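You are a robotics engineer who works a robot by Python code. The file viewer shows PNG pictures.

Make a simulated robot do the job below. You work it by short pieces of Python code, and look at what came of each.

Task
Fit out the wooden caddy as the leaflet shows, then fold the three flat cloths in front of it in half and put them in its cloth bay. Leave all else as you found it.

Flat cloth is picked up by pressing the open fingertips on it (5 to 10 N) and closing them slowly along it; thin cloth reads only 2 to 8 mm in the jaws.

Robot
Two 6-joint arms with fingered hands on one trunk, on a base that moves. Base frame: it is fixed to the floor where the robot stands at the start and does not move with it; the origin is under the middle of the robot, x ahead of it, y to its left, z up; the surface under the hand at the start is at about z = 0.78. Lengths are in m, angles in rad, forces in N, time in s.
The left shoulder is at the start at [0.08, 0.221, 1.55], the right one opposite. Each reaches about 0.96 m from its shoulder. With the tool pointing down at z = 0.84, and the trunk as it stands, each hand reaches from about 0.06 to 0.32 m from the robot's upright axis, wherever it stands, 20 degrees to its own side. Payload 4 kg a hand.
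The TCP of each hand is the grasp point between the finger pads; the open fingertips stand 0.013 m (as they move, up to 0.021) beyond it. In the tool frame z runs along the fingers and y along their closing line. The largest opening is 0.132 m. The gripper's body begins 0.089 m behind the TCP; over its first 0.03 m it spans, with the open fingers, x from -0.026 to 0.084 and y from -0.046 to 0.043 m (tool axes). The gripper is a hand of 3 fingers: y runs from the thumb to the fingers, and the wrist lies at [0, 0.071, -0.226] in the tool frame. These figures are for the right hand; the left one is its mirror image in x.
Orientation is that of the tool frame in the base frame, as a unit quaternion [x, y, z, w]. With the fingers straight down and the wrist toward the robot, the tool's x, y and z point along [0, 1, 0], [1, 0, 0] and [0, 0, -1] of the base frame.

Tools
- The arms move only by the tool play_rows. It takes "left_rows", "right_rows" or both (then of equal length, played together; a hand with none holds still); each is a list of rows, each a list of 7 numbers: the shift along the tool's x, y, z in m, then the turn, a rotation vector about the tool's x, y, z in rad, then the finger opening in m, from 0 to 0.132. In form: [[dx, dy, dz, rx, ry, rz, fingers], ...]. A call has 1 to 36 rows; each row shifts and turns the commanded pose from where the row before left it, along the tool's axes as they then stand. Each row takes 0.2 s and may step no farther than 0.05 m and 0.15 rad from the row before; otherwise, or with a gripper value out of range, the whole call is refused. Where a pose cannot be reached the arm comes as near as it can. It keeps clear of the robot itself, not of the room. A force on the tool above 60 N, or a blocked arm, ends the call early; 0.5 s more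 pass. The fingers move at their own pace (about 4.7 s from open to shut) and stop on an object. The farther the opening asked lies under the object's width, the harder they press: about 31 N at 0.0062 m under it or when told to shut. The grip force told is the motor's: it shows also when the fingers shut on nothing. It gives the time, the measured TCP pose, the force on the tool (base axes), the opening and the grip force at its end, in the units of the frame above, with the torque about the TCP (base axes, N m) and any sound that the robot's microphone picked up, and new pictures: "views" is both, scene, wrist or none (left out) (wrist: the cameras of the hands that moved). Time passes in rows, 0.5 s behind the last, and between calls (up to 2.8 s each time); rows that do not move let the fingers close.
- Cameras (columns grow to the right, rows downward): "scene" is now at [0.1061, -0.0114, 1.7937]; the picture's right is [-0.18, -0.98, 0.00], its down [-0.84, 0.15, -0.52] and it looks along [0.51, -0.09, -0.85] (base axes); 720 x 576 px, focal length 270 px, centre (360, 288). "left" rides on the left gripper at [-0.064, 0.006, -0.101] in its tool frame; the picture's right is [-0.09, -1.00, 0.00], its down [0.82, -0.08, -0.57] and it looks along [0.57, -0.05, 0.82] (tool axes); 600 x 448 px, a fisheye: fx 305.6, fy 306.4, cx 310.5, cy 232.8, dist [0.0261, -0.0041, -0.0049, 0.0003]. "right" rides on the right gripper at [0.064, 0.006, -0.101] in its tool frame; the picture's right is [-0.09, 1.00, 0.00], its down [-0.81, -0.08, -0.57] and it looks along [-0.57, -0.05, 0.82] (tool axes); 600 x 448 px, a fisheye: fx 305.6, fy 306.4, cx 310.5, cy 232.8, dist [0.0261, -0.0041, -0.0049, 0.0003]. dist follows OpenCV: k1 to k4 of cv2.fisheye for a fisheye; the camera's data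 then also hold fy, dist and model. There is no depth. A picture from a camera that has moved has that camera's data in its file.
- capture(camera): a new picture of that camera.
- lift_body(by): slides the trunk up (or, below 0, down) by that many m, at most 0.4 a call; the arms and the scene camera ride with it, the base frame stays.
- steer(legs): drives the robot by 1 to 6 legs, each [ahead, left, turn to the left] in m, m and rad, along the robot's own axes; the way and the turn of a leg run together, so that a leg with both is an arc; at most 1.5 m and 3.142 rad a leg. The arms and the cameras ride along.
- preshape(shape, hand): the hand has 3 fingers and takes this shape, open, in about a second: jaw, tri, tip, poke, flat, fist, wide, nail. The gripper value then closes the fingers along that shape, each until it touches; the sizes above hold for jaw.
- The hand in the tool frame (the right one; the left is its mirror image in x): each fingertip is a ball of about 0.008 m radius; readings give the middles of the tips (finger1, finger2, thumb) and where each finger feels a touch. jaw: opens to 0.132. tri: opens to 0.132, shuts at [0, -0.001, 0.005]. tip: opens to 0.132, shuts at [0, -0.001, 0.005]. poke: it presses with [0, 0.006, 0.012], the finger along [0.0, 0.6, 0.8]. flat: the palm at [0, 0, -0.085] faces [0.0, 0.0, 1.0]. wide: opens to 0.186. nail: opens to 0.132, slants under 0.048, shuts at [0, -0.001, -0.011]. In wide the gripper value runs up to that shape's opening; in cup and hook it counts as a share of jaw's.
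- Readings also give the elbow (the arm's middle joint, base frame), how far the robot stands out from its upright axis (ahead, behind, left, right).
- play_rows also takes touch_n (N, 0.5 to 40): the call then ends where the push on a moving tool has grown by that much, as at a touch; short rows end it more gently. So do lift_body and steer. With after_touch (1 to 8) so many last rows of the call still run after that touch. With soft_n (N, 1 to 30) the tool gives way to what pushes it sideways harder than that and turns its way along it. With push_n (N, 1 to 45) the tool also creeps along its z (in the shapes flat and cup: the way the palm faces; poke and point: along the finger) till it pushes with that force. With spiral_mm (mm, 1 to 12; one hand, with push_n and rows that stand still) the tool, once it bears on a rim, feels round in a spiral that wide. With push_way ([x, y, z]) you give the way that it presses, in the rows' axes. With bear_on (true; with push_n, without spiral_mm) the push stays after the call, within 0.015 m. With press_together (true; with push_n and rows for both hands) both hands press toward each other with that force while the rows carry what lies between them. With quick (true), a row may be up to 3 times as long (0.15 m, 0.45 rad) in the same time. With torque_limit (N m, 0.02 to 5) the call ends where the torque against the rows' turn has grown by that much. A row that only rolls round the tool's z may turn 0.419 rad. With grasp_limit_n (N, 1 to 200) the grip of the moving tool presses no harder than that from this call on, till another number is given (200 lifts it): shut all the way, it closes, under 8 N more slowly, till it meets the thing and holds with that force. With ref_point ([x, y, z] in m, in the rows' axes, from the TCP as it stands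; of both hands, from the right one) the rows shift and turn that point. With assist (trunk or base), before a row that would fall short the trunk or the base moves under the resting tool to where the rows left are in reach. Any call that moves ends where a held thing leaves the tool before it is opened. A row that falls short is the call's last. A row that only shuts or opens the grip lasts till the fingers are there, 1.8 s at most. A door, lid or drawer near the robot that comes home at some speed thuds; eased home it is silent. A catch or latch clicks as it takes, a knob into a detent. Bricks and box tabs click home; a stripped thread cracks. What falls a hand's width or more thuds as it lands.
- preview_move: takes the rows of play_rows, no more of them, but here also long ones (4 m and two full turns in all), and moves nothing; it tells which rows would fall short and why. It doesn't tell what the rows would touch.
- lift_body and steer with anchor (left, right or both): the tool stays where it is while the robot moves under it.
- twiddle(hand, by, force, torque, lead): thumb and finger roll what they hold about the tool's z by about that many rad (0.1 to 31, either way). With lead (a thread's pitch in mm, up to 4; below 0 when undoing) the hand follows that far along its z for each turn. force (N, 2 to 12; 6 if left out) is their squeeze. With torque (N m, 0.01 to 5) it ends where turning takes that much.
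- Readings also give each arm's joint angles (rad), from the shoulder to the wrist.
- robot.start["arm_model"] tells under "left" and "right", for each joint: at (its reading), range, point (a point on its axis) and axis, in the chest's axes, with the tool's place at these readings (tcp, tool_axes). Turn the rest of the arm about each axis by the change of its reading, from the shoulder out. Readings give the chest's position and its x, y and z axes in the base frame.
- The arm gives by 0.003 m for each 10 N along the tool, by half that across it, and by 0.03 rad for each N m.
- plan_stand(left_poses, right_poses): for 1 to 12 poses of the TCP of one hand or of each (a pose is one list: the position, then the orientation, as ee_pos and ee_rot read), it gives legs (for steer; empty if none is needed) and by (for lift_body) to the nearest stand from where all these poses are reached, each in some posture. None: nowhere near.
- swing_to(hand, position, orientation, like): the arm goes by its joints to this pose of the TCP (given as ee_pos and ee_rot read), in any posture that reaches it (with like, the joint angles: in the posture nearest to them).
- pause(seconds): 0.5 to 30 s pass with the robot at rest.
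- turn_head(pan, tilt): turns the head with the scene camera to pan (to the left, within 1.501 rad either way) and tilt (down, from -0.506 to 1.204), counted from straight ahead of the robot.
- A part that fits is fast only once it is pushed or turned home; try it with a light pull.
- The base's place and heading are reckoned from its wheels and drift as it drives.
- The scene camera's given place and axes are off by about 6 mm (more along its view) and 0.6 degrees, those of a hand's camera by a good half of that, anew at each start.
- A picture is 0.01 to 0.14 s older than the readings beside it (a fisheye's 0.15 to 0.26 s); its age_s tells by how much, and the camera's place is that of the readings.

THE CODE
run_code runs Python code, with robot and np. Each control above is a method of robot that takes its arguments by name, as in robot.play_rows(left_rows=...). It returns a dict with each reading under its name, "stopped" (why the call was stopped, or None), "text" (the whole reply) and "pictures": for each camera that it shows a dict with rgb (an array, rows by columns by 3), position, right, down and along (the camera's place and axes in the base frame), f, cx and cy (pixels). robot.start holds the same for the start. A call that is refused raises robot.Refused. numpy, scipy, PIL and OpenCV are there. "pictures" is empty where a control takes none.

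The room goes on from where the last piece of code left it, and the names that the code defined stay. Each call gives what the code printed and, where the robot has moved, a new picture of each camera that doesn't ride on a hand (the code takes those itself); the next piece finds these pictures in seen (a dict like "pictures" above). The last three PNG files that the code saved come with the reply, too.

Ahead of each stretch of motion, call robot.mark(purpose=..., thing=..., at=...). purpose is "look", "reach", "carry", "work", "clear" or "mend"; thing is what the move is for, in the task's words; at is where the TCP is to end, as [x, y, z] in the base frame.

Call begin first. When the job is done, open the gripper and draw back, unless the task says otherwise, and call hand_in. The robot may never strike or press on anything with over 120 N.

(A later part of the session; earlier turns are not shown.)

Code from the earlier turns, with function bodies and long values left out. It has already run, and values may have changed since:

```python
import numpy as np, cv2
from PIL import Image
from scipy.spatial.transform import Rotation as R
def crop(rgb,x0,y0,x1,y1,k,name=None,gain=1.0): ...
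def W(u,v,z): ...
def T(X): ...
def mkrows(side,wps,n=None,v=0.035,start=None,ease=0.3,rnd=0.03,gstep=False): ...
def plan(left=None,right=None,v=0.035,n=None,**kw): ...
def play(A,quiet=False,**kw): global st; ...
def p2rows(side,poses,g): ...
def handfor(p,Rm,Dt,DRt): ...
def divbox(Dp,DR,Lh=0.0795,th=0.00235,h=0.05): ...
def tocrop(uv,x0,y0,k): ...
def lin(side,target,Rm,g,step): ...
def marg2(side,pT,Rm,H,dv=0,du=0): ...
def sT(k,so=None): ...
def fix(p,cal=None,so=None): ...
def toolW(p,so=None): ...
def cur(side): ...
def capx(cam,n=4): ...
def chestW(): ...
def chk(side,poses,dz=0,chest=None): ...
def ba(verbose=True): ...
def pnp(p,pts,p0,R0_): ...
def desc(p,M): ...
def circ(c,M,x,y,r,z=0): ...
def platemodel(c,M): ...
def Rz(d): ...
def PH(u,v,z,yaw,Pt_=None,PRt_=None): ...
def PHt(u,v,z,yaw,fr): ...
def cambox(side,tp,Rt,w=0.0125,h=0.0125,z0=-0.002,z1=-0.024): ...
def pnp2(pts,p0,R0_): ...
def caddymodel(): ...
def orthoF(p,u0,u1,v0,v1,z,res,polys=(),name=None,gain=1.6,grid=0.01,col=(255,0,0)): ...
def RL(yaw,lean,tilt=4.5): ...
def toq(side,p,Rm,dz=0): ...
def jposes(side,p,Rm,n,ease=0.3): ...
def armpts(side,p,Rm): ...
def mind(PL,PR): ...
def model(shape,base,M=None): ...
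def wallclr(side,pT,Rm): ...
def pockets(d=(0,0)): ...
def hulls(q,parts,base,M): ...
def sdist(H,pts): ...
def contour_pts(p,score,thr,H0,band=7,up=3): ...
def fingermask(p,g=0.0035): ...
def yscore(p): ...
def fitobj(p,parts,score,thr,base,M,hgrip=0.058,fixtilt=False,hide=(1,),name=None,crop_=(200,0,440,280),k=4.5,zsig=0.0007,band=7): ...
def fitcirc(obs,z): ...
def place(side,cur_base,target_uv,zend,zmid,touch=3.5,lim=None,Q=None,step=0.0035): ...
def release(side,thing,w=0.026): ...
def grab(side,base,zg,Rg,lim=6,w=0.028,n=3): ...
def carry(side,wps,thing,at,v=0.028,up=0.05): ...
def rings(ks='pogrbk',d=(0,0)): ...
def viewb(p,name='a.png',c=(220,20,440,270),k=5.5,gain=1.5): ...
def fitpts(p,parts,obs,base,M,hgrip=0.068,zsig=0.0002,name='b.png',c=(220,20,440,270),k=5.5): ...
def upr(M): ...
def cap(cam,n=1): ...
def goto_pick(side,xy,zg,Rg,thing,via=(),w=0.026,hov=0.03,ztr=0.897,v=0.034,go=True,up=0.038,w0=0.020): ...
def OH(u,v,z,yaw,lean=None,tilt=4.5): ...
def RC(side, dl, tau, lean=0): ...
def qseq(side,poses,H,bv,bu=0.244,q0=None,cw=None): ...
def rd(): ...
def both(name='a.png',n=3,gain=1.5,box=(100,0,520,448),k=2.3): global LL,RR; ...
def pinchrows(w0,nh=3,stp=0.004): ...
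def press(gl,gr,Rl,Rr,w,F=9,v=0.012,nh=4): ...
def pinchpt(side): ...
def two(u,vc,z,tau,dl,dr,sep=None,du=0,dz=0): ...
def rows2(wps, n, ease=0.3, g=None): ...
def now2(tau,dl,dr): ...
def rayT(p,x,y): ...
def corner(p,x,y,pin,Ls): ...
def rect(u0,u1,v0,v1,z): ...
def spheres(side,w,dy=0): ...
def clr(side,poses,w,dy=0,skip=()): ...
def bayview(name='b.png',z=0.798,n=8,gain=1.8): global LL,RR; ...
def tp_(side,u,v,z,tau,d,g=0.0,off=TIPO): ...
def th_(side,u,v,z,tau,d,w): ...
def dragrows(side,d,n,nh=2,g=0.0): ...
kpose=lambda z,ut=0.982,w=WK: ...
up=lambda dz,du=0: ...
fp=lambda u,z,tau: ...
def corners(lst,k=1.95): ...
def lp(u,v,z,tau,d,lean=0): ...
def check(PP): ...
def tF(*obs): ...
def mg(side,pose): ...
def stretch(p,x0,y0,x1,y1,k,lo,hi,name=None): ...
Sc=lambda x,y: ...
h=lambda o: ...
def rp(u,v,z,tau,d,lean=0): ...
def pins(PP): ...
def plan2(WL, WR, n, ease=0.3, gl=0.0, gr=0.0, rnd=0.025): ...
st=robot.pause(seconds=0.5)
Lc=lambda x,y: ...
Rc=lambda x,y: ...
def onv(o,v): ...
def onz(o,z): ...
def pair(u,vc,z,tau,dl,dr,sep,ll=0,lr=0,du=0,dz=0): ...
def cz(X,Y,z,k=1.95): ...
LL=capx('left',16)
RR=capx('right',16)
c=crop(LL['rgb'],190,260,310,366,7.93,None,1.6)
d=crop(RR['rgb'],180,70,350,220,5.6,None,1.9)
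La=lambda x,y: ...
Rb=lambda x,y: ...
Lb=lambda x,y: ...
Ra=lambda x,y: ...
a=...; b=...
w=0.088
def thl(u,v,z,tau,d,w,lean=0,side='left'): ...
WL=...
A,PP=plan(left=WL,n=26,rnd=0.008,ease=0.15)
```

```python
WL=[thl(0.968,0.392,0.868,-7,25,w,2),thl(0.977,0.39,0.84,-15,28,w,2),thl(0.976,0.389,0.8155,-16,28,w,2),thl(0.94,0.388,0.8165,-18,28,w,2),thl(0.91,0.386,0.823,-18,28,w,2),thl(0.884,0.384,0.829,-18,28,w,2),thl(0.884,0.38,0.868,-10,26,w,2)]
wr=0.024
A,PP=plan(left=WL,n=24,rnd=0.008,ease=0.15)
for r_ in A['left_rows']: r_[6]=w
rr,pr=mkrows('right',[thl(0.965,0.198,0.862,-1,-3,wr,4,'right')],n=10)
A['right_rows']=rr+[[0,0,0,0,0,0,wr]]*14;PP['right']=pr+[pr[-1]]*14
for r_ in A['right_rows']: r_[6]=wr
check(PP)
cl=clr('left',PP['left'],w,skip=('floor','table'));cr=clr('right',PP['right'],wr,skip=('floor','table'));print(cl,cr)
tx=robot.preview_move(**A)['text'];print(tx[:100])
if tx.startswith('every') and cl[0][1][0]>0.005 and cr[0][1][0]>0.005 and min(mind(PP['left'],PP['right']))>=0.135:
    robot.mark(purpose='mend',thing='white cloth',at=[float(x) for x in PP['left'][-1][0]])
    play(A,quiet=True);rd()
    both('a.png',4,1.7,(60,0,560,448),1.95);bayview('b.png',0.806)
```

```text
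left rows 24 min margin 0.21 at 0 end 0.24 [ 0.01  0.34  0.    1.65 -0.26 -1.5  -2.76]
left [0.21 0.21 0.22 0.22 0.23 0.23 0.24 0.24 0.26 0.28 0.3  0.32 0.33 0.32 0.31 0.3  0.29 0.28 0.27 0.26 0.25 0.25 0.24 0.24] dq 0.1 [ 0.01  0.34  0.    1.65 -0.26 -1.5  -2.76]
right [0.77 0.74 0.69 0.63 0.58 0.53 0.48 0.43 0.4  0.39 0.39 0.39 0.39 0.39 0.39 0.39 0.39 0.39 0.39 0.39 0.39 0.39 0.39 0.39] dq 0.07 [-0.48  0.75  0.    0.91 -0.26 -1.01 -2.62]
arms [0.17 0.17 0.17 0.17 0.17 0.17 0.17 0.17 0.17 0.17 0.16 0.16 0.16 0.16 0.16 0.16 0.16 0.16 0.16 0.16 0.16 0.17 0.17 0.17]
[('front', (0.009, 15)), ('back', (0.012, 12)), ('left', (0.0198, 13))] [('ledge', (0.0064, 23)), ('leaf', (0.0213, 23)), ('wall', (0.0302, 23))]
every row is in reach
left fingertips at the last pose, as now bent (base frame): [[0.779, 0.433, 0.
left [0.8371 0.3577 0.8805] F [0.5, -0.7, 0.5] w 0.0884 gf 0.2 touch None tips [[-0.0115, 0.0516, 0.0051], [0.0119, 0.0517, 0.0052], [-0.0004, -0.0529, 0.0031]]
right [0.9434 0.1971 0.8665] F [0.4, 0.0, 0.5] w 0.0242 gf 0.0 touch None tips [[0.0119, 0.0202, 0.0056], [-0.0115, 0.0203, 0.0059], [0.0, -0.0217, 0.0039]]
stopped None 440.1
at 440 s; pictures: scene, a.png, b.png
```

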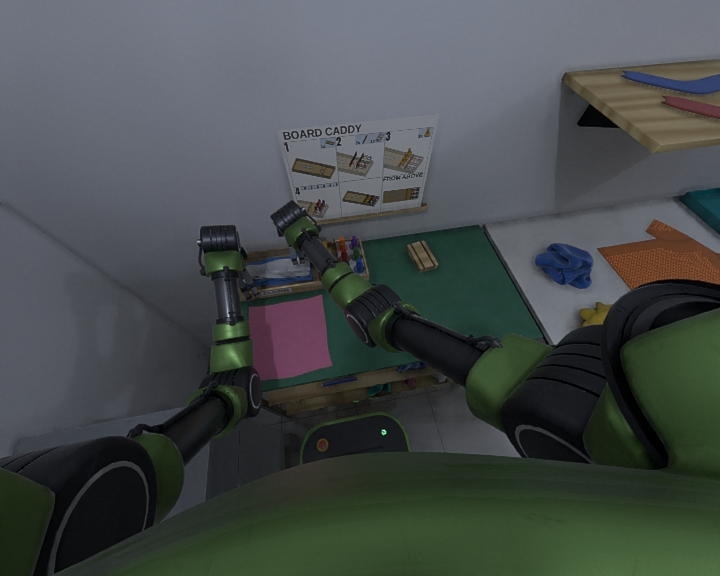

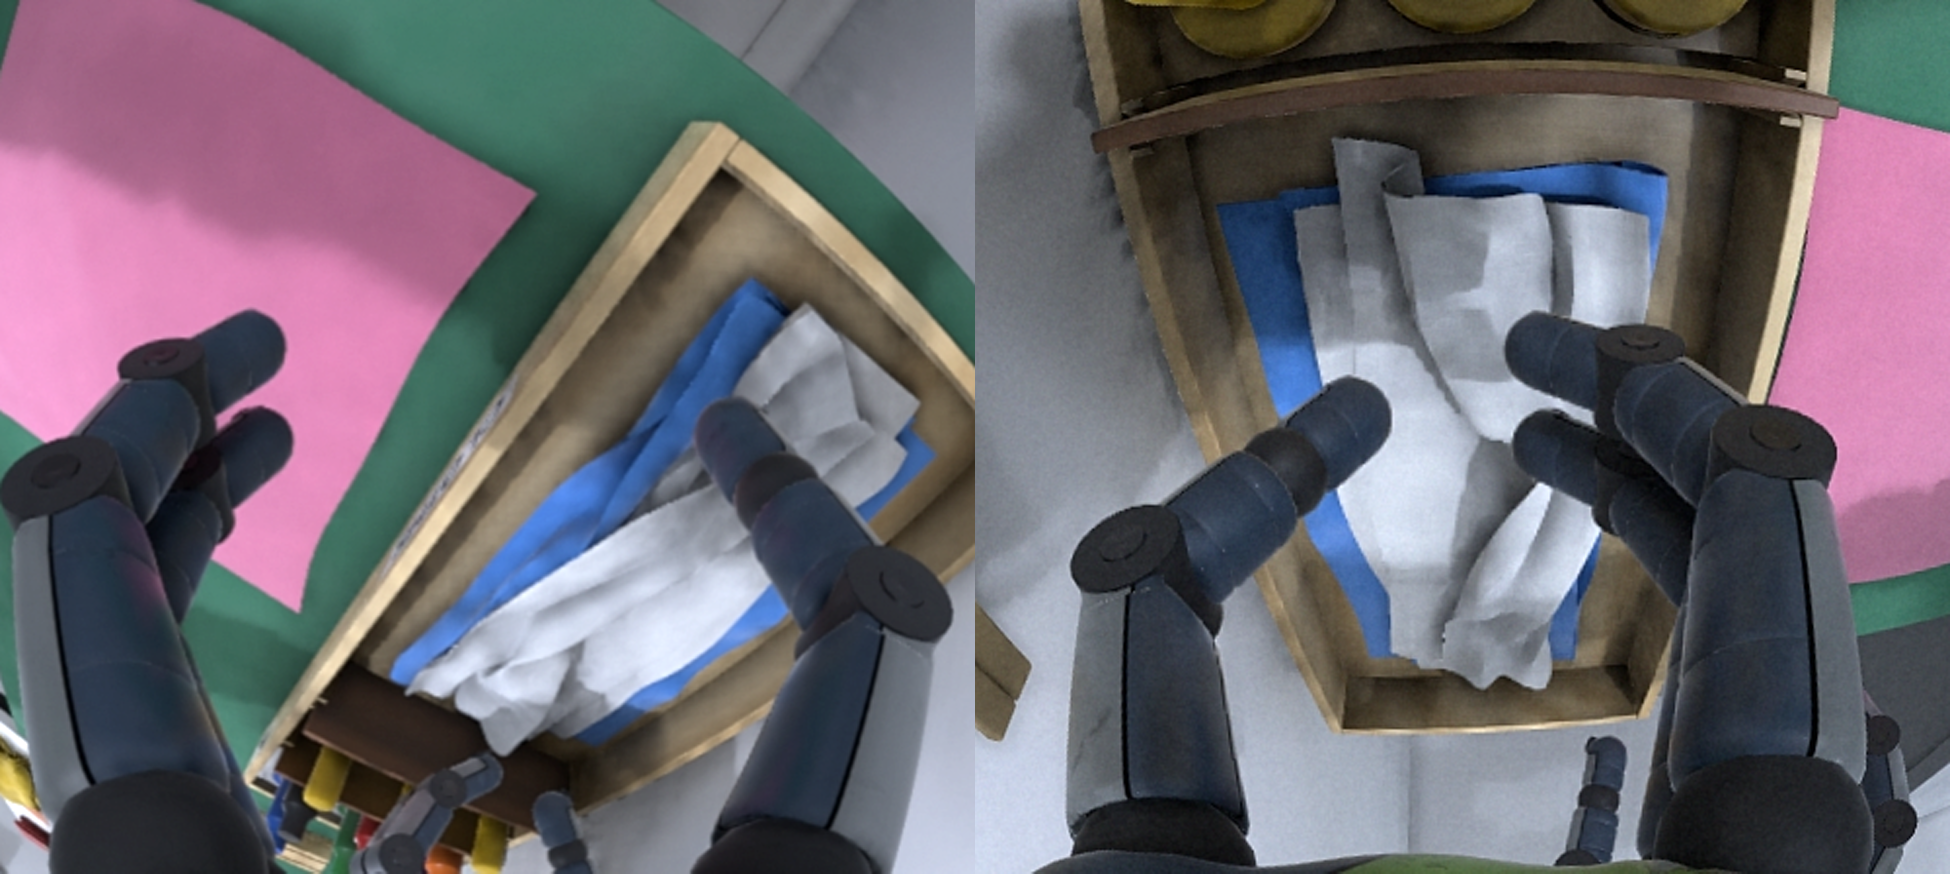

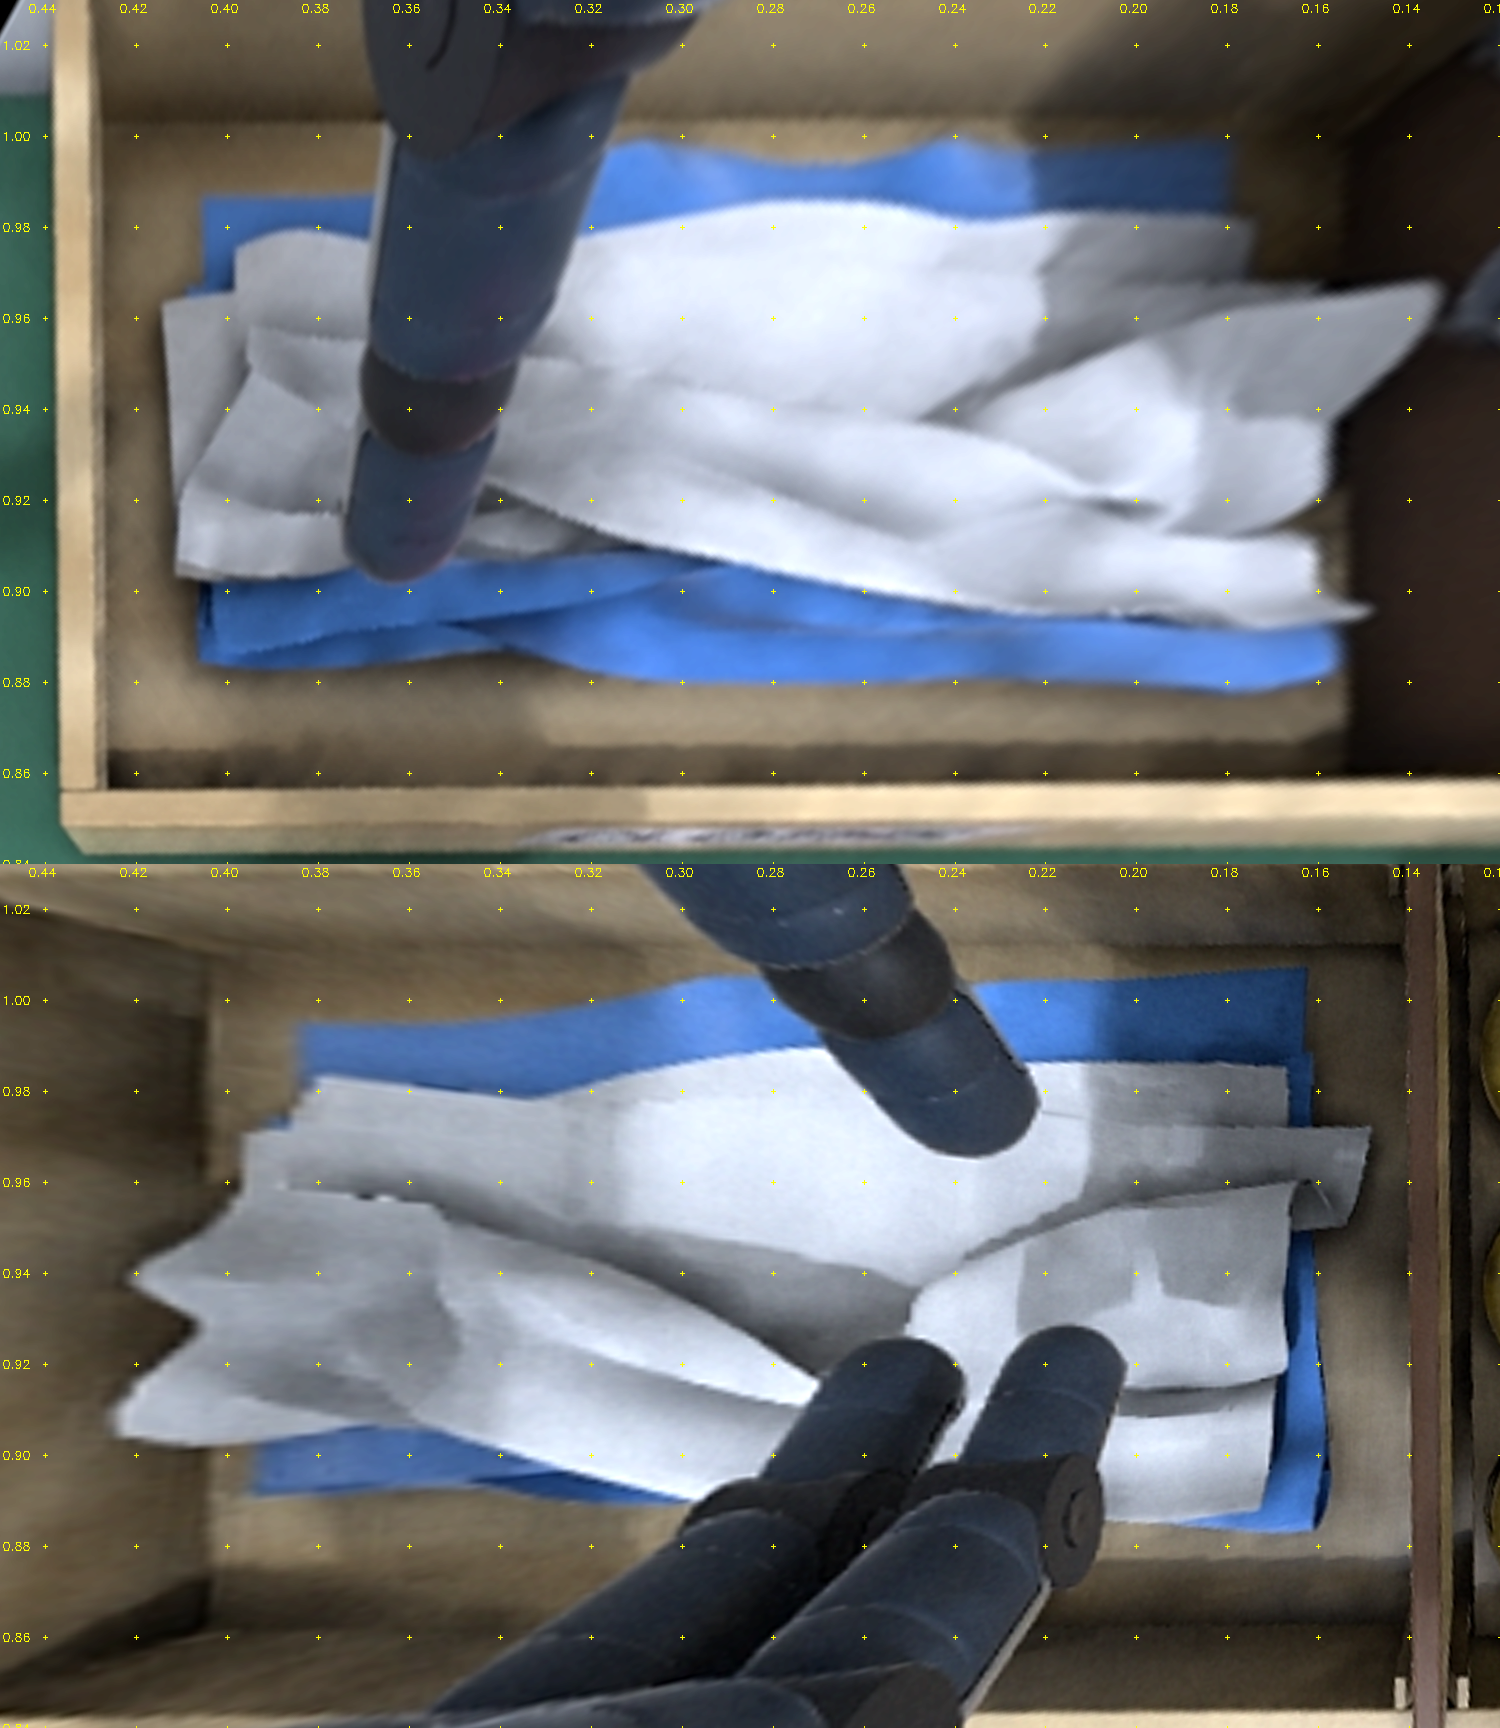

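```python
wl=0.017;wr=0.024
WL=[thl(0.945,0.376,0.856,-7,22,wl,3),thl(0.9625,0.372,0.835,-4,20,wl,2),thl(0.9625,0.372,0.8105,-4,20,wl,2)]
A,PP=plan(left=WL,n=16,rnd=0.012,ease=0.25)
for r_ in A['left_rows']: r_[6]=wl
rr,pr=mkrows('right',[thl(0.966,0.203,0.835,-3,-1,wr,3,'right'),thl(0.967,0.204,0.8105,-3.5,-1,wr,2,'right')],n=8,rnd=0.008)
A['right_rows']=[[0,0,0,0,0,0,wr]]*8+rr;PP['right']=[cur('right')]*8+pr
for r_ in A['right_rows']: r_[6]=wr
check(PP)
cl=clr('left',PP['left'][6:],0.04,skip=('floor','table'));cr=clr('right',PP['right'],wr,skip=('floor','table'));print(cl,cr,clr('left',PP['left'][:7],0.088,skip=('floor','table')))
tx=robot.preview_move(**A)['text'];print(tx[:100])
if tx.startswith('every') and cl[0][1][0]>0.004 and cr[0][1][0]>0.002 and min(mind(PP['left'],PP['right']))>=0.135:
    robot.mark(purpose='mend',thing='white cloth',at=[float(x) for x in PP['left'][-1][0]])
    play(A,quiet=True);rd();print(st['left_torque'],st['right_torque'])
    play({'left_rows':[[0,0,0,0,0,0,wl]]*4,'right_rows':[[0,0,0,0,0,0,wr]]*4},quiet=True,push_n=9);rd();print(st['left_torque'],st['right_torque'])
    both('a.png',4,1.8,(60,0,560,448),1.95)
```

```text
left rows 16 min margin 0.2 at 10 end 0.21 [ 0.03  0.55  0.    1.12 -0.2  -1.06 -2.79]
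left [0.24 0.23 0.23 0.23 0.22 0.22 0.22 0.21 0.21 0.21 0.2  0.2  0.2  0.21 0.21 0.21] dq 0.05 [ 0.03  0.55  0.    1.12 -0.2  -1.06 -2.79]
right [0.38 0.38 0.38 0.38 0.38 0.38 0.38 0.38 0.39 0.41 0.44 0.46 0.47 0.4  0.35 0.31] dq 0.07 [-0.5   0.88  0.    0.51 -0.35 -0.83 -2.48]
arms [0.17 0.17 0.17 0.17 0.17 0.17 0.17 0.17 0.17 0.17 0.17 0.16 0.16 0.16 0.16 0.16]
[('back', (0.0134, 9)), ('wall', (0.025, 9)), ('front', (0.0332, 0))] [('ledge', (0.0069, 7)), ('back', (0.0163, 15)), ('leaf', (0.022, 0))] [('front', (0.0351, 6)), ('left', (0.0406, 6)), ('wall', (0.059, 6))]
every row is in reach
left fingertips at the last pose, as now bent (base frame): [[0.858, 0.44, 0.8
left [0.9465 0.3651 0.8156] F [0.6, -1.1, 0.6] w 0.0178 gf 0.0 touch None tips [[-0.012, 0.0164, 0.005], [0.0122, 0.0158, 0.0046], [0.0002, -0.0176, 0.004]]
right [0.9468 0.2041 0.815 ] F [0.5, 0.4, 0.9] w 0.0242 gf 0.0 touch None tips [[0.0119, 0.0202, 0.0056], [-0.0115, 0.0203, 0.0059], [0.0, -0.0217, 0.0039]]
stopped None 443.8
[0.17, 0.11, 0.02] [-0.06, 0.11, -0.02]
left [0.9472 0.3652 0.8111] F [1.1, 0.2, 6.5] w 0.0183 gf 0.1 touch None tips [[-0.0118, 0.0172, 0.0047], [0.0122, 0.0158, 0.0046], [0.0002, -0.0168, 0.0042]]
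right [0.9472 0.2042 0.81  ] F [1.4, -1.1, 8.1] w 0.0246 gf 0.1 touch None tips [[0.0119, 0.0202, 0.0056], [-0.0115, 0.0203, 0.0059], [0.0, -0.0217, 0.0039]]
stopped None 444.9
[0.17, 0.07, 0.03] [-0.02, -0.08, -0.04]
at 445 s; pictures: scene, a.png
```

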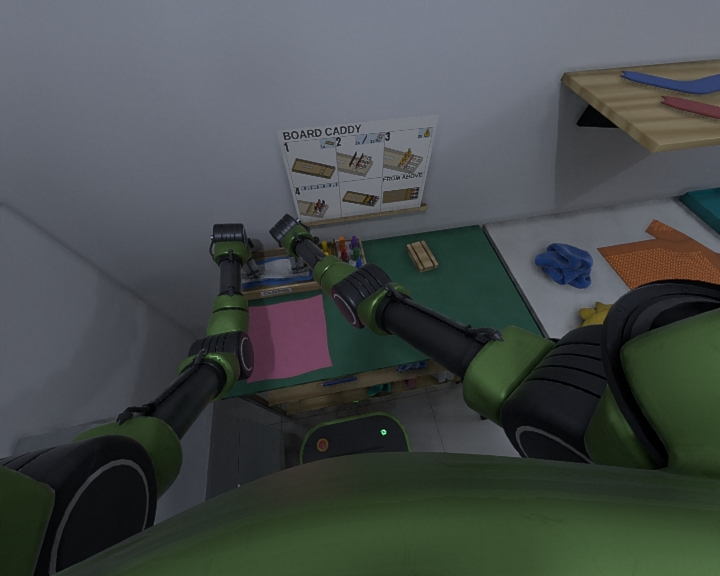

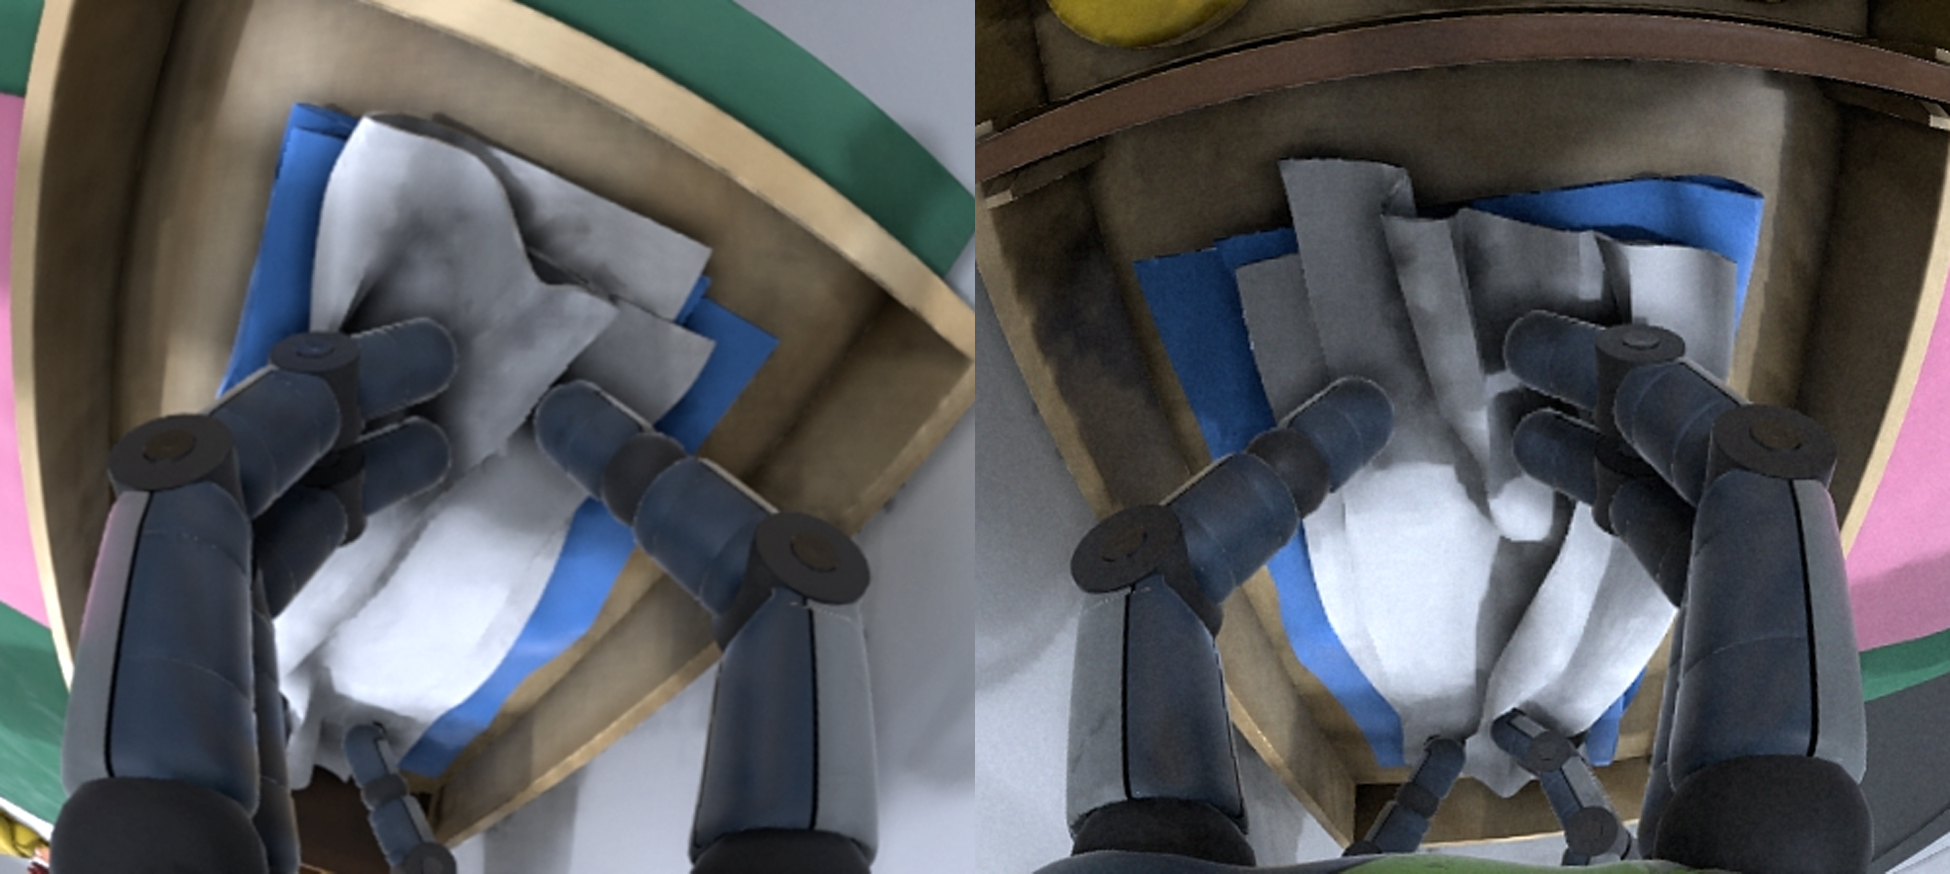

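```python
def stroke(spec,n=8,F=9):
    A={};PP={}
    for s_,(w0,w1,dtau) in spec.items():
        p0,M0=cur(s_);th=p0+M0@np.array([0,-(w0/2+0.009),0.004]);ps=[]
        for i in range(n):
            t=(i+1)/n;w=w0+(w1-w0)*t;M=R.from_rotvec(W(0,1,0)*-np.radians(dtau*t)).as_matrix()@M0
            ps.append((th-M@np.array([0,-(w/2+0.009),0.004]),M))
        rr=p2rows(s_,ps,w1)+[[0,0,0,0,0,0,w1]]
        for r_ in rr: r_[6]=w1
        A[s_+'_rows']=rr;PP[s_]=ps;print(s_,clr(s_,ps[-1:],w1,skip=('floor','table')))
    return A,PP
A,PP=stroke({'left':(0.018,0.059,1.2),'right':(0.0245,0.062,2.2)})
print(mind(PP['left'],PP['right']))
robot.mark(purpose='mend',thing='white cloth',at=[float(x) for x in PP['left'][-1][0]])
play(A,quiet=True,push_n=9);rd();print(st['left_torque'],st['right_torque'])
```

```text
left [('front', (0.0068, 0)), ('back', (0.0215, 0)), ('left', (0.0373, 0))]
right [('front', (0.0059, 0)), ('back', (0.0171, 0)), ('wall', (0.0347, 0))]
[0.15 0.15 0.15 0.15 0.15 0.15 0.15 0.15]
left [0.9272 0.358  0.8081] F [1.1, -0.1, 10.9] w 0.0233 gf 0.8 touch None tips [[-0.0111, 0.0147, 0.0042], [0.012, 0.0129, 0.0031], [-0.0005, -0.02, 0.0032]]
right [0.9273 0.2043 0.8074] F [0.3, 0.4, 11.5] w 0.0207 gf 1.1 touch None tips [[0.0127, 0.0128, 0.0034], [-0.0118, 0.0125, 0.0043], [0.0005, -0.0181, 0.0017]]
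stopped None 447.3
[0.18, -0.07, 0.01] [0.01, 0.06, -0.03]
at 447 s; pictures: scene
```

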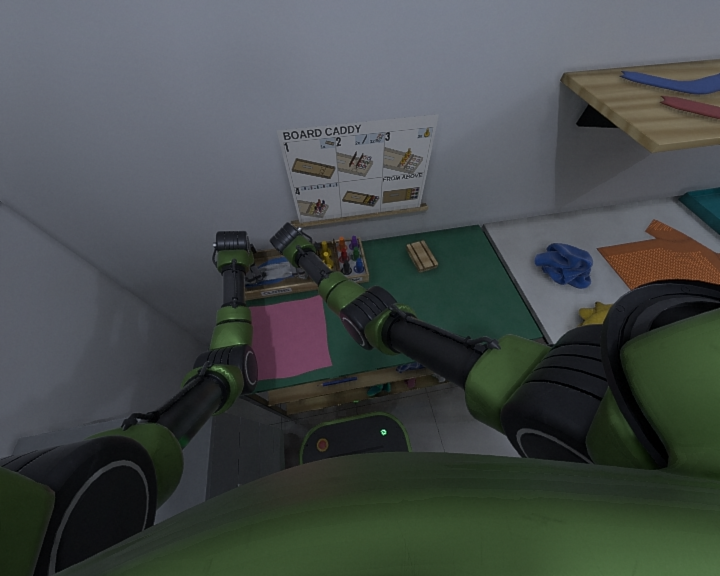

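```python
both('a.png',6,1.8,(60,0,560,448),1.95);bayview('b.png',0.804)
```

```text
at 447 s; pictures: a.png, b.png
```

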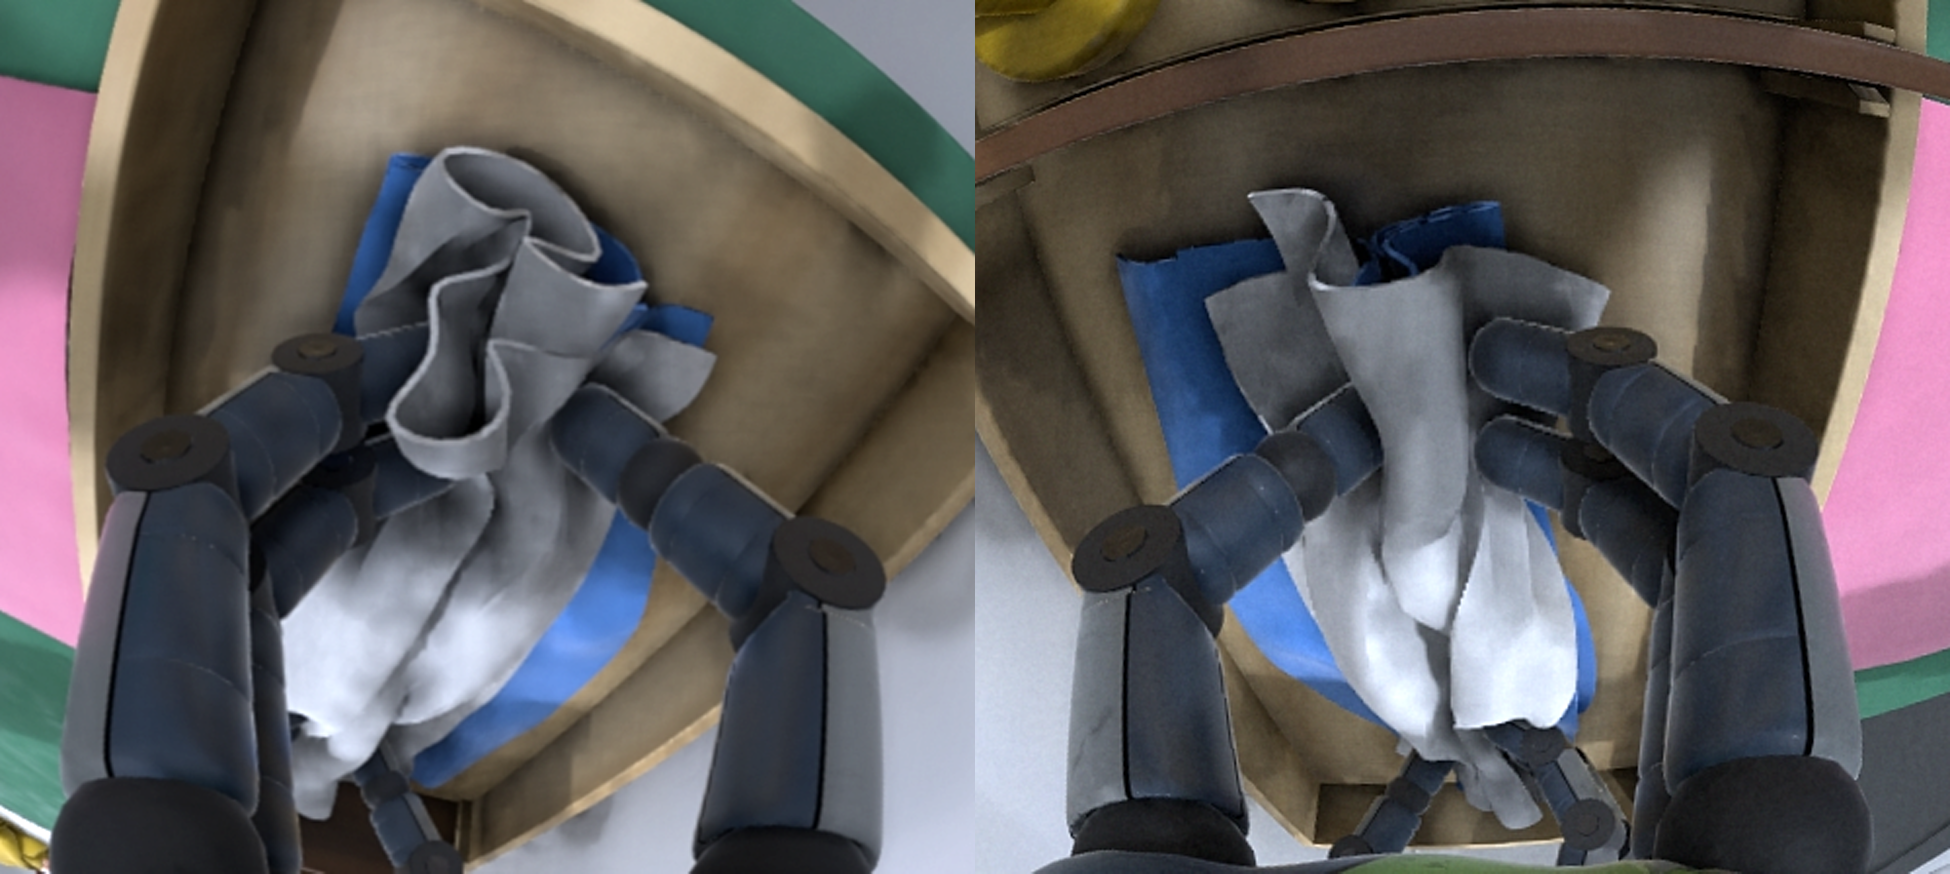

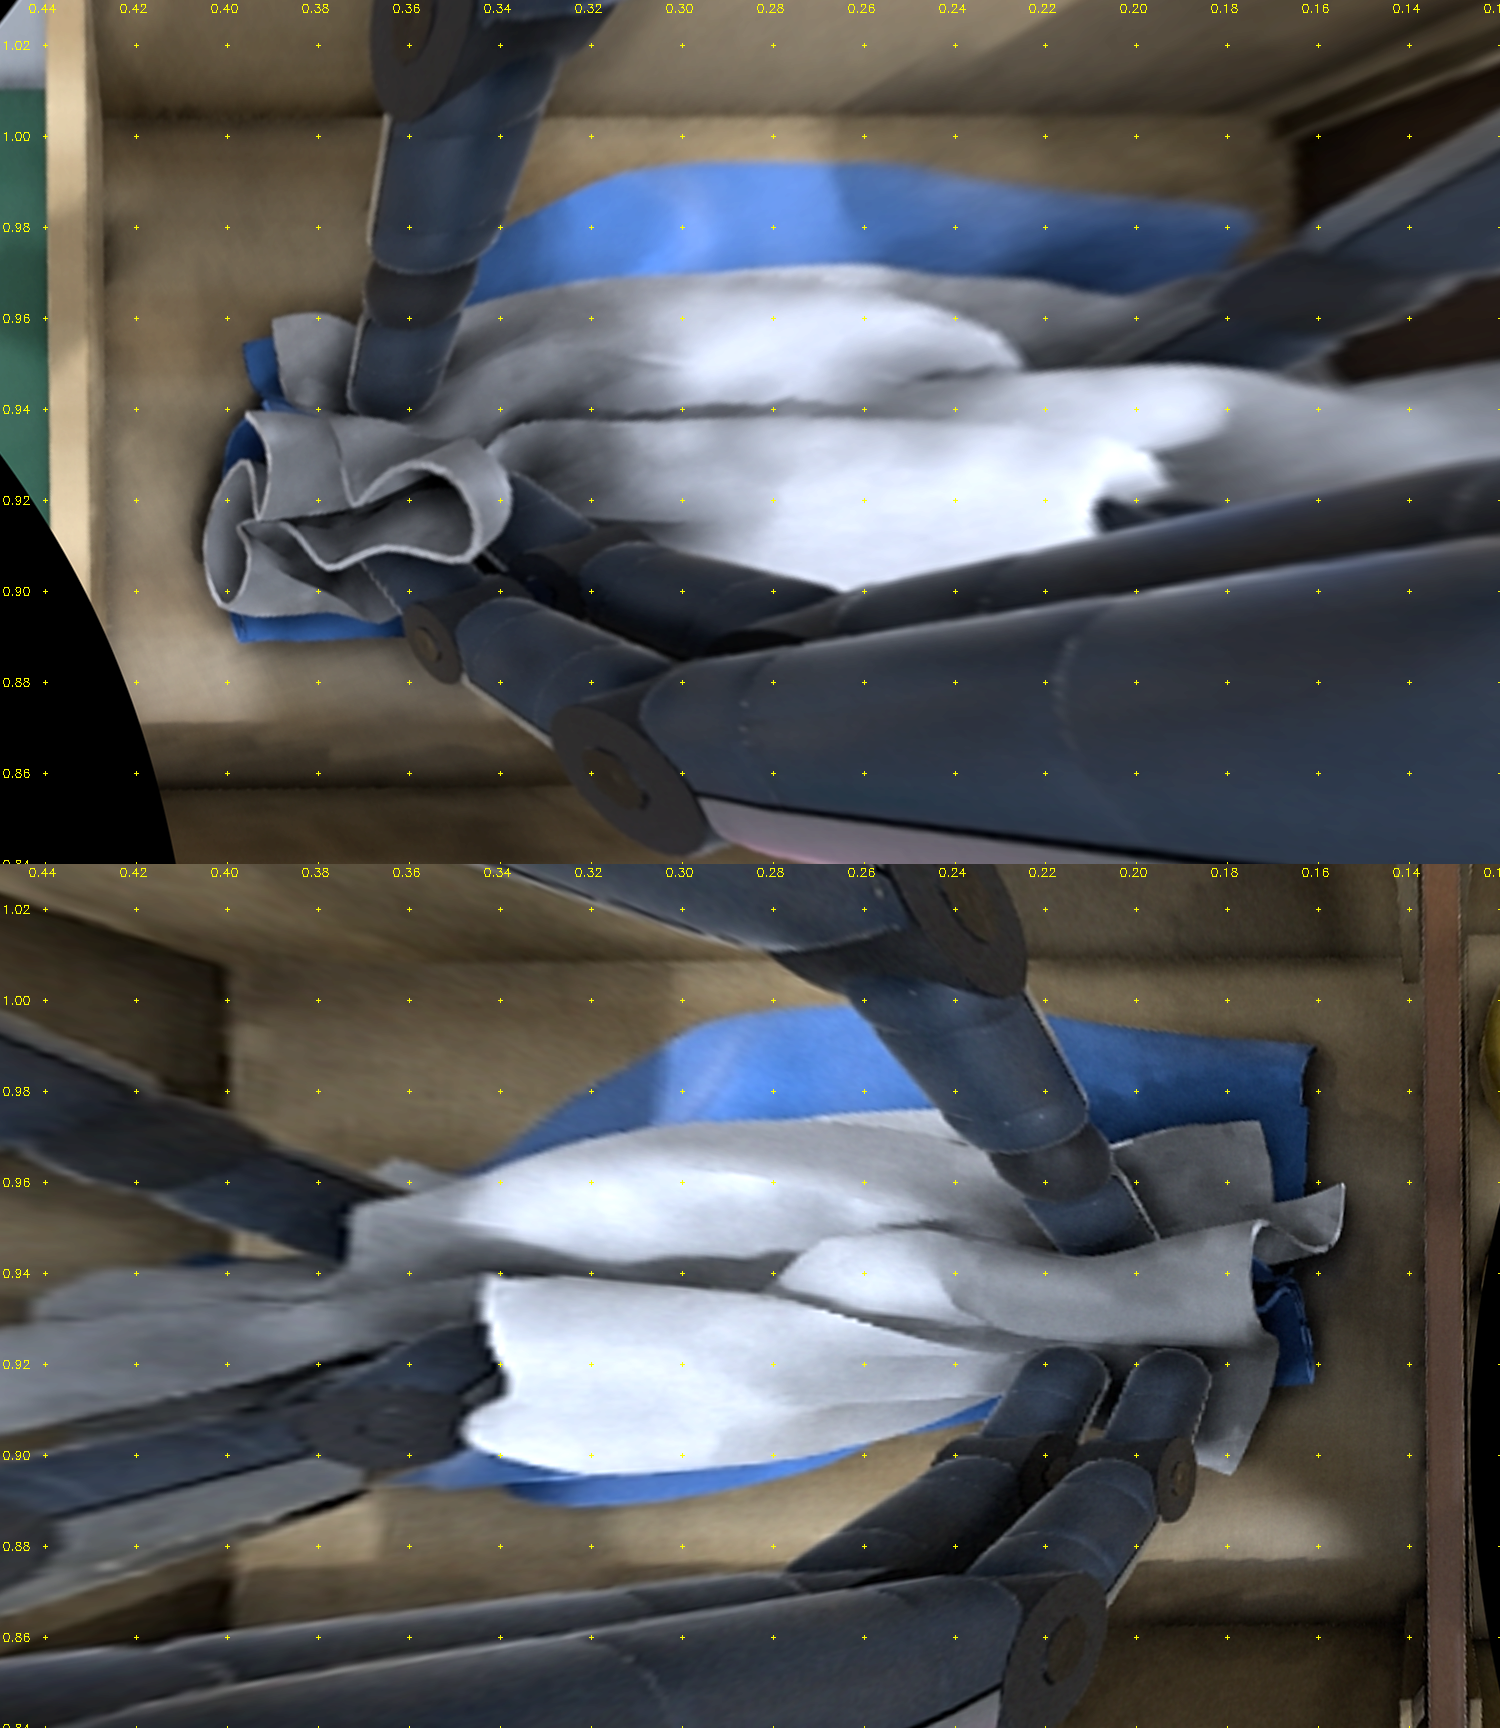

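```python
A={};PP={};w=0.068
for s_,du in (('left',0.009),('right',0.004)):
    p0,M0=cur(s_)
    ps=[(p0+W(du*0.55,0,-0.0003),M0),(p0+W(du,0,-0.0006),M0),(p0+W(du+0.0005,0,0.0),M0),(p0+W(du+0.001,0,0.012),M0),(p0+W(du+0.001,0,0.03),M0),(p0+W(du+0.001,0,0.048),M0),(p0+W(du,0,0.058),M0)]
    rr=p2rows(s_,ps,w)
    for r_ in rr: r_[6]=w
    A[s_+'_rows']=rr;PP[s_]=ps;print(s_,clr(s_,ps[1:],w,skip=('floor','table')))
print(mind(PP['left'],PP['right']))
```

```text
left [('back', (0.0091, 1)), ('front', (0.0106, 0)), ('wall', (0.0273, 4))]
right [('front', (0.0059, 0)), ('ledge', (0.0069, 5)), ('back', (0.0108, 1))]
[0.15 0.15 0.15 0.15 0.15 0.15 0.15]
at 447 s; pictures: none, as the robot has not moved
```

```python
import inspect
print({k:(np.round(v,4).tolist()) for k,v in A.items()} if isinstance(A,dict) else A)
both('a.png')
```

```text
{'left_rows': [[0.0017, -0.0047, 0.0001, 0.0, 0.0, 0.0, 0.068], [0.0014, -0.0038, 0.0002, 0.0, 0.0, 0.0, 0.068], [0.0002, -0.0004, -0.0006, 0.0, 0.0, 0.0, 0.068], [0.0004, -0.0, -0.012, 0.0, 0.0, 0.0, 0.068], [0.0003, 0.0007, -0.018, 0.0, 0.0, 0.0, 0.068], [0.0003, 0.0007, -0.018, 0.0, 0.0, 0.0, 0.068], [-0.0002, 0.0013, -0.01, 0.0, 0.0, 0.0, 0.068]], 'right_rows': [[0.0, -0.0022, 0.0003, 0.0, 0.0, 0.0, 0.068], [0.0, -0.0018, 0.0003, 0.0, 0.0, 0.0, 0.068], [-0.0, -0.0005, -0.0006, 0.0, 0.0, 0.0, 0.068], [-0.0004, -0.0003, -0.012, 0.0, 0.0, 0.0, 0.068], [-0.0007, 0.0003, -0.018, 0.0, 0.0, 0.0, 0.068], [-0.0007, 0.0003, -0.018, 0.0, 0.0, 0.0, 0.068], [-0.0004, 0.0012, -0.01, 0.0, 0.0, 0.0, 0.068]]}
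at 447 s; pictures: a.png
```

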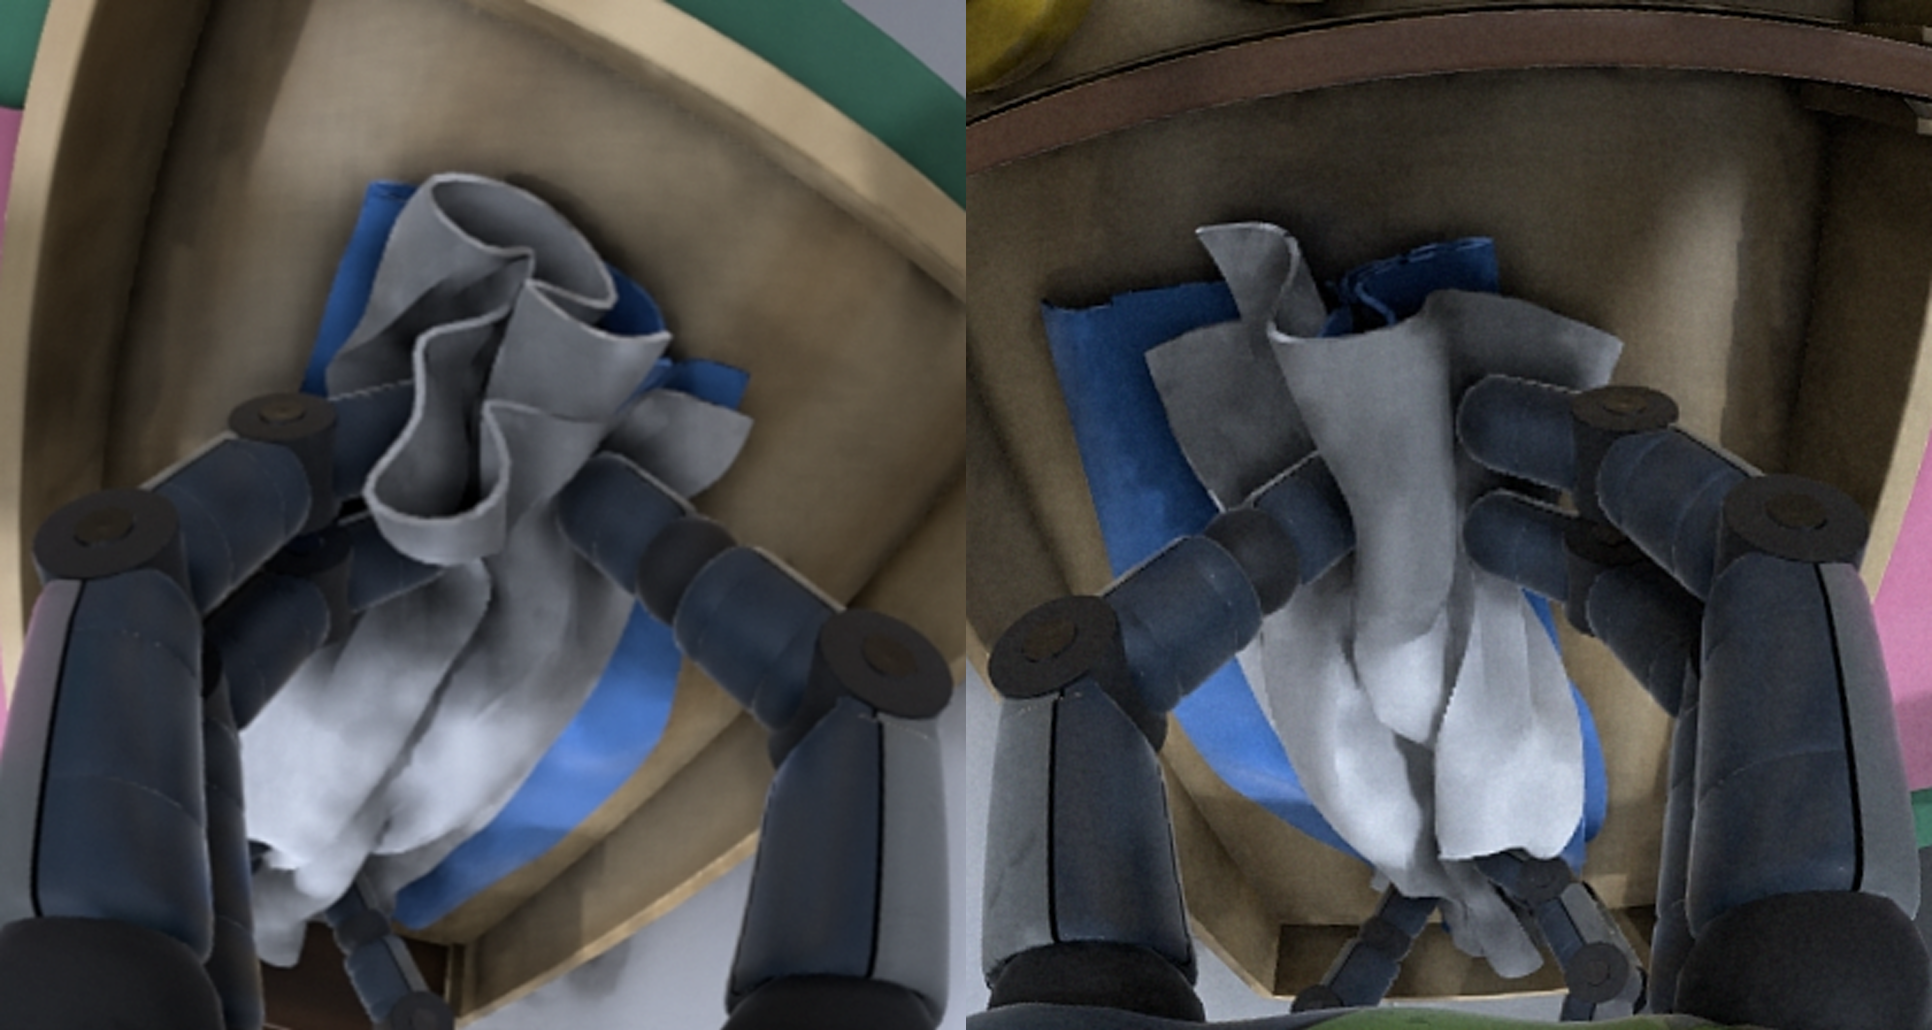

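```python
robot.mark(purpose='mend',thing='white and blue cloth',at=[float(x) for x in PP['left'][-1][0]])
play(A,quiet=True);rd()
both('a.png',box=(60,0,560,448),k=1.95)
bayview('b.png',0.804)
```

```text
left [0.9359 0.3581 0.8605] F [0.4, -0.9, -0.9] w 0.0671 gf 0.1 touch None tips [[-0.0131, 0.0418, 0.004], [0.012, 0.0414, 0.0054], [0.0007, -0.0428, 0.0042]]
right [0.9304 0.204  0.8597] F [0.4, -0.1, 0.4] w 0.0673 gf 0.2 touch None tips [[0.0127, 0.0416, 0.0051], [-0.0123, 0.0418, 0.0051], [0.0006, -0.0428, 0.0038]]
stopped None 449.4
at 449 s; pictures: scene, a.png, b.png
```

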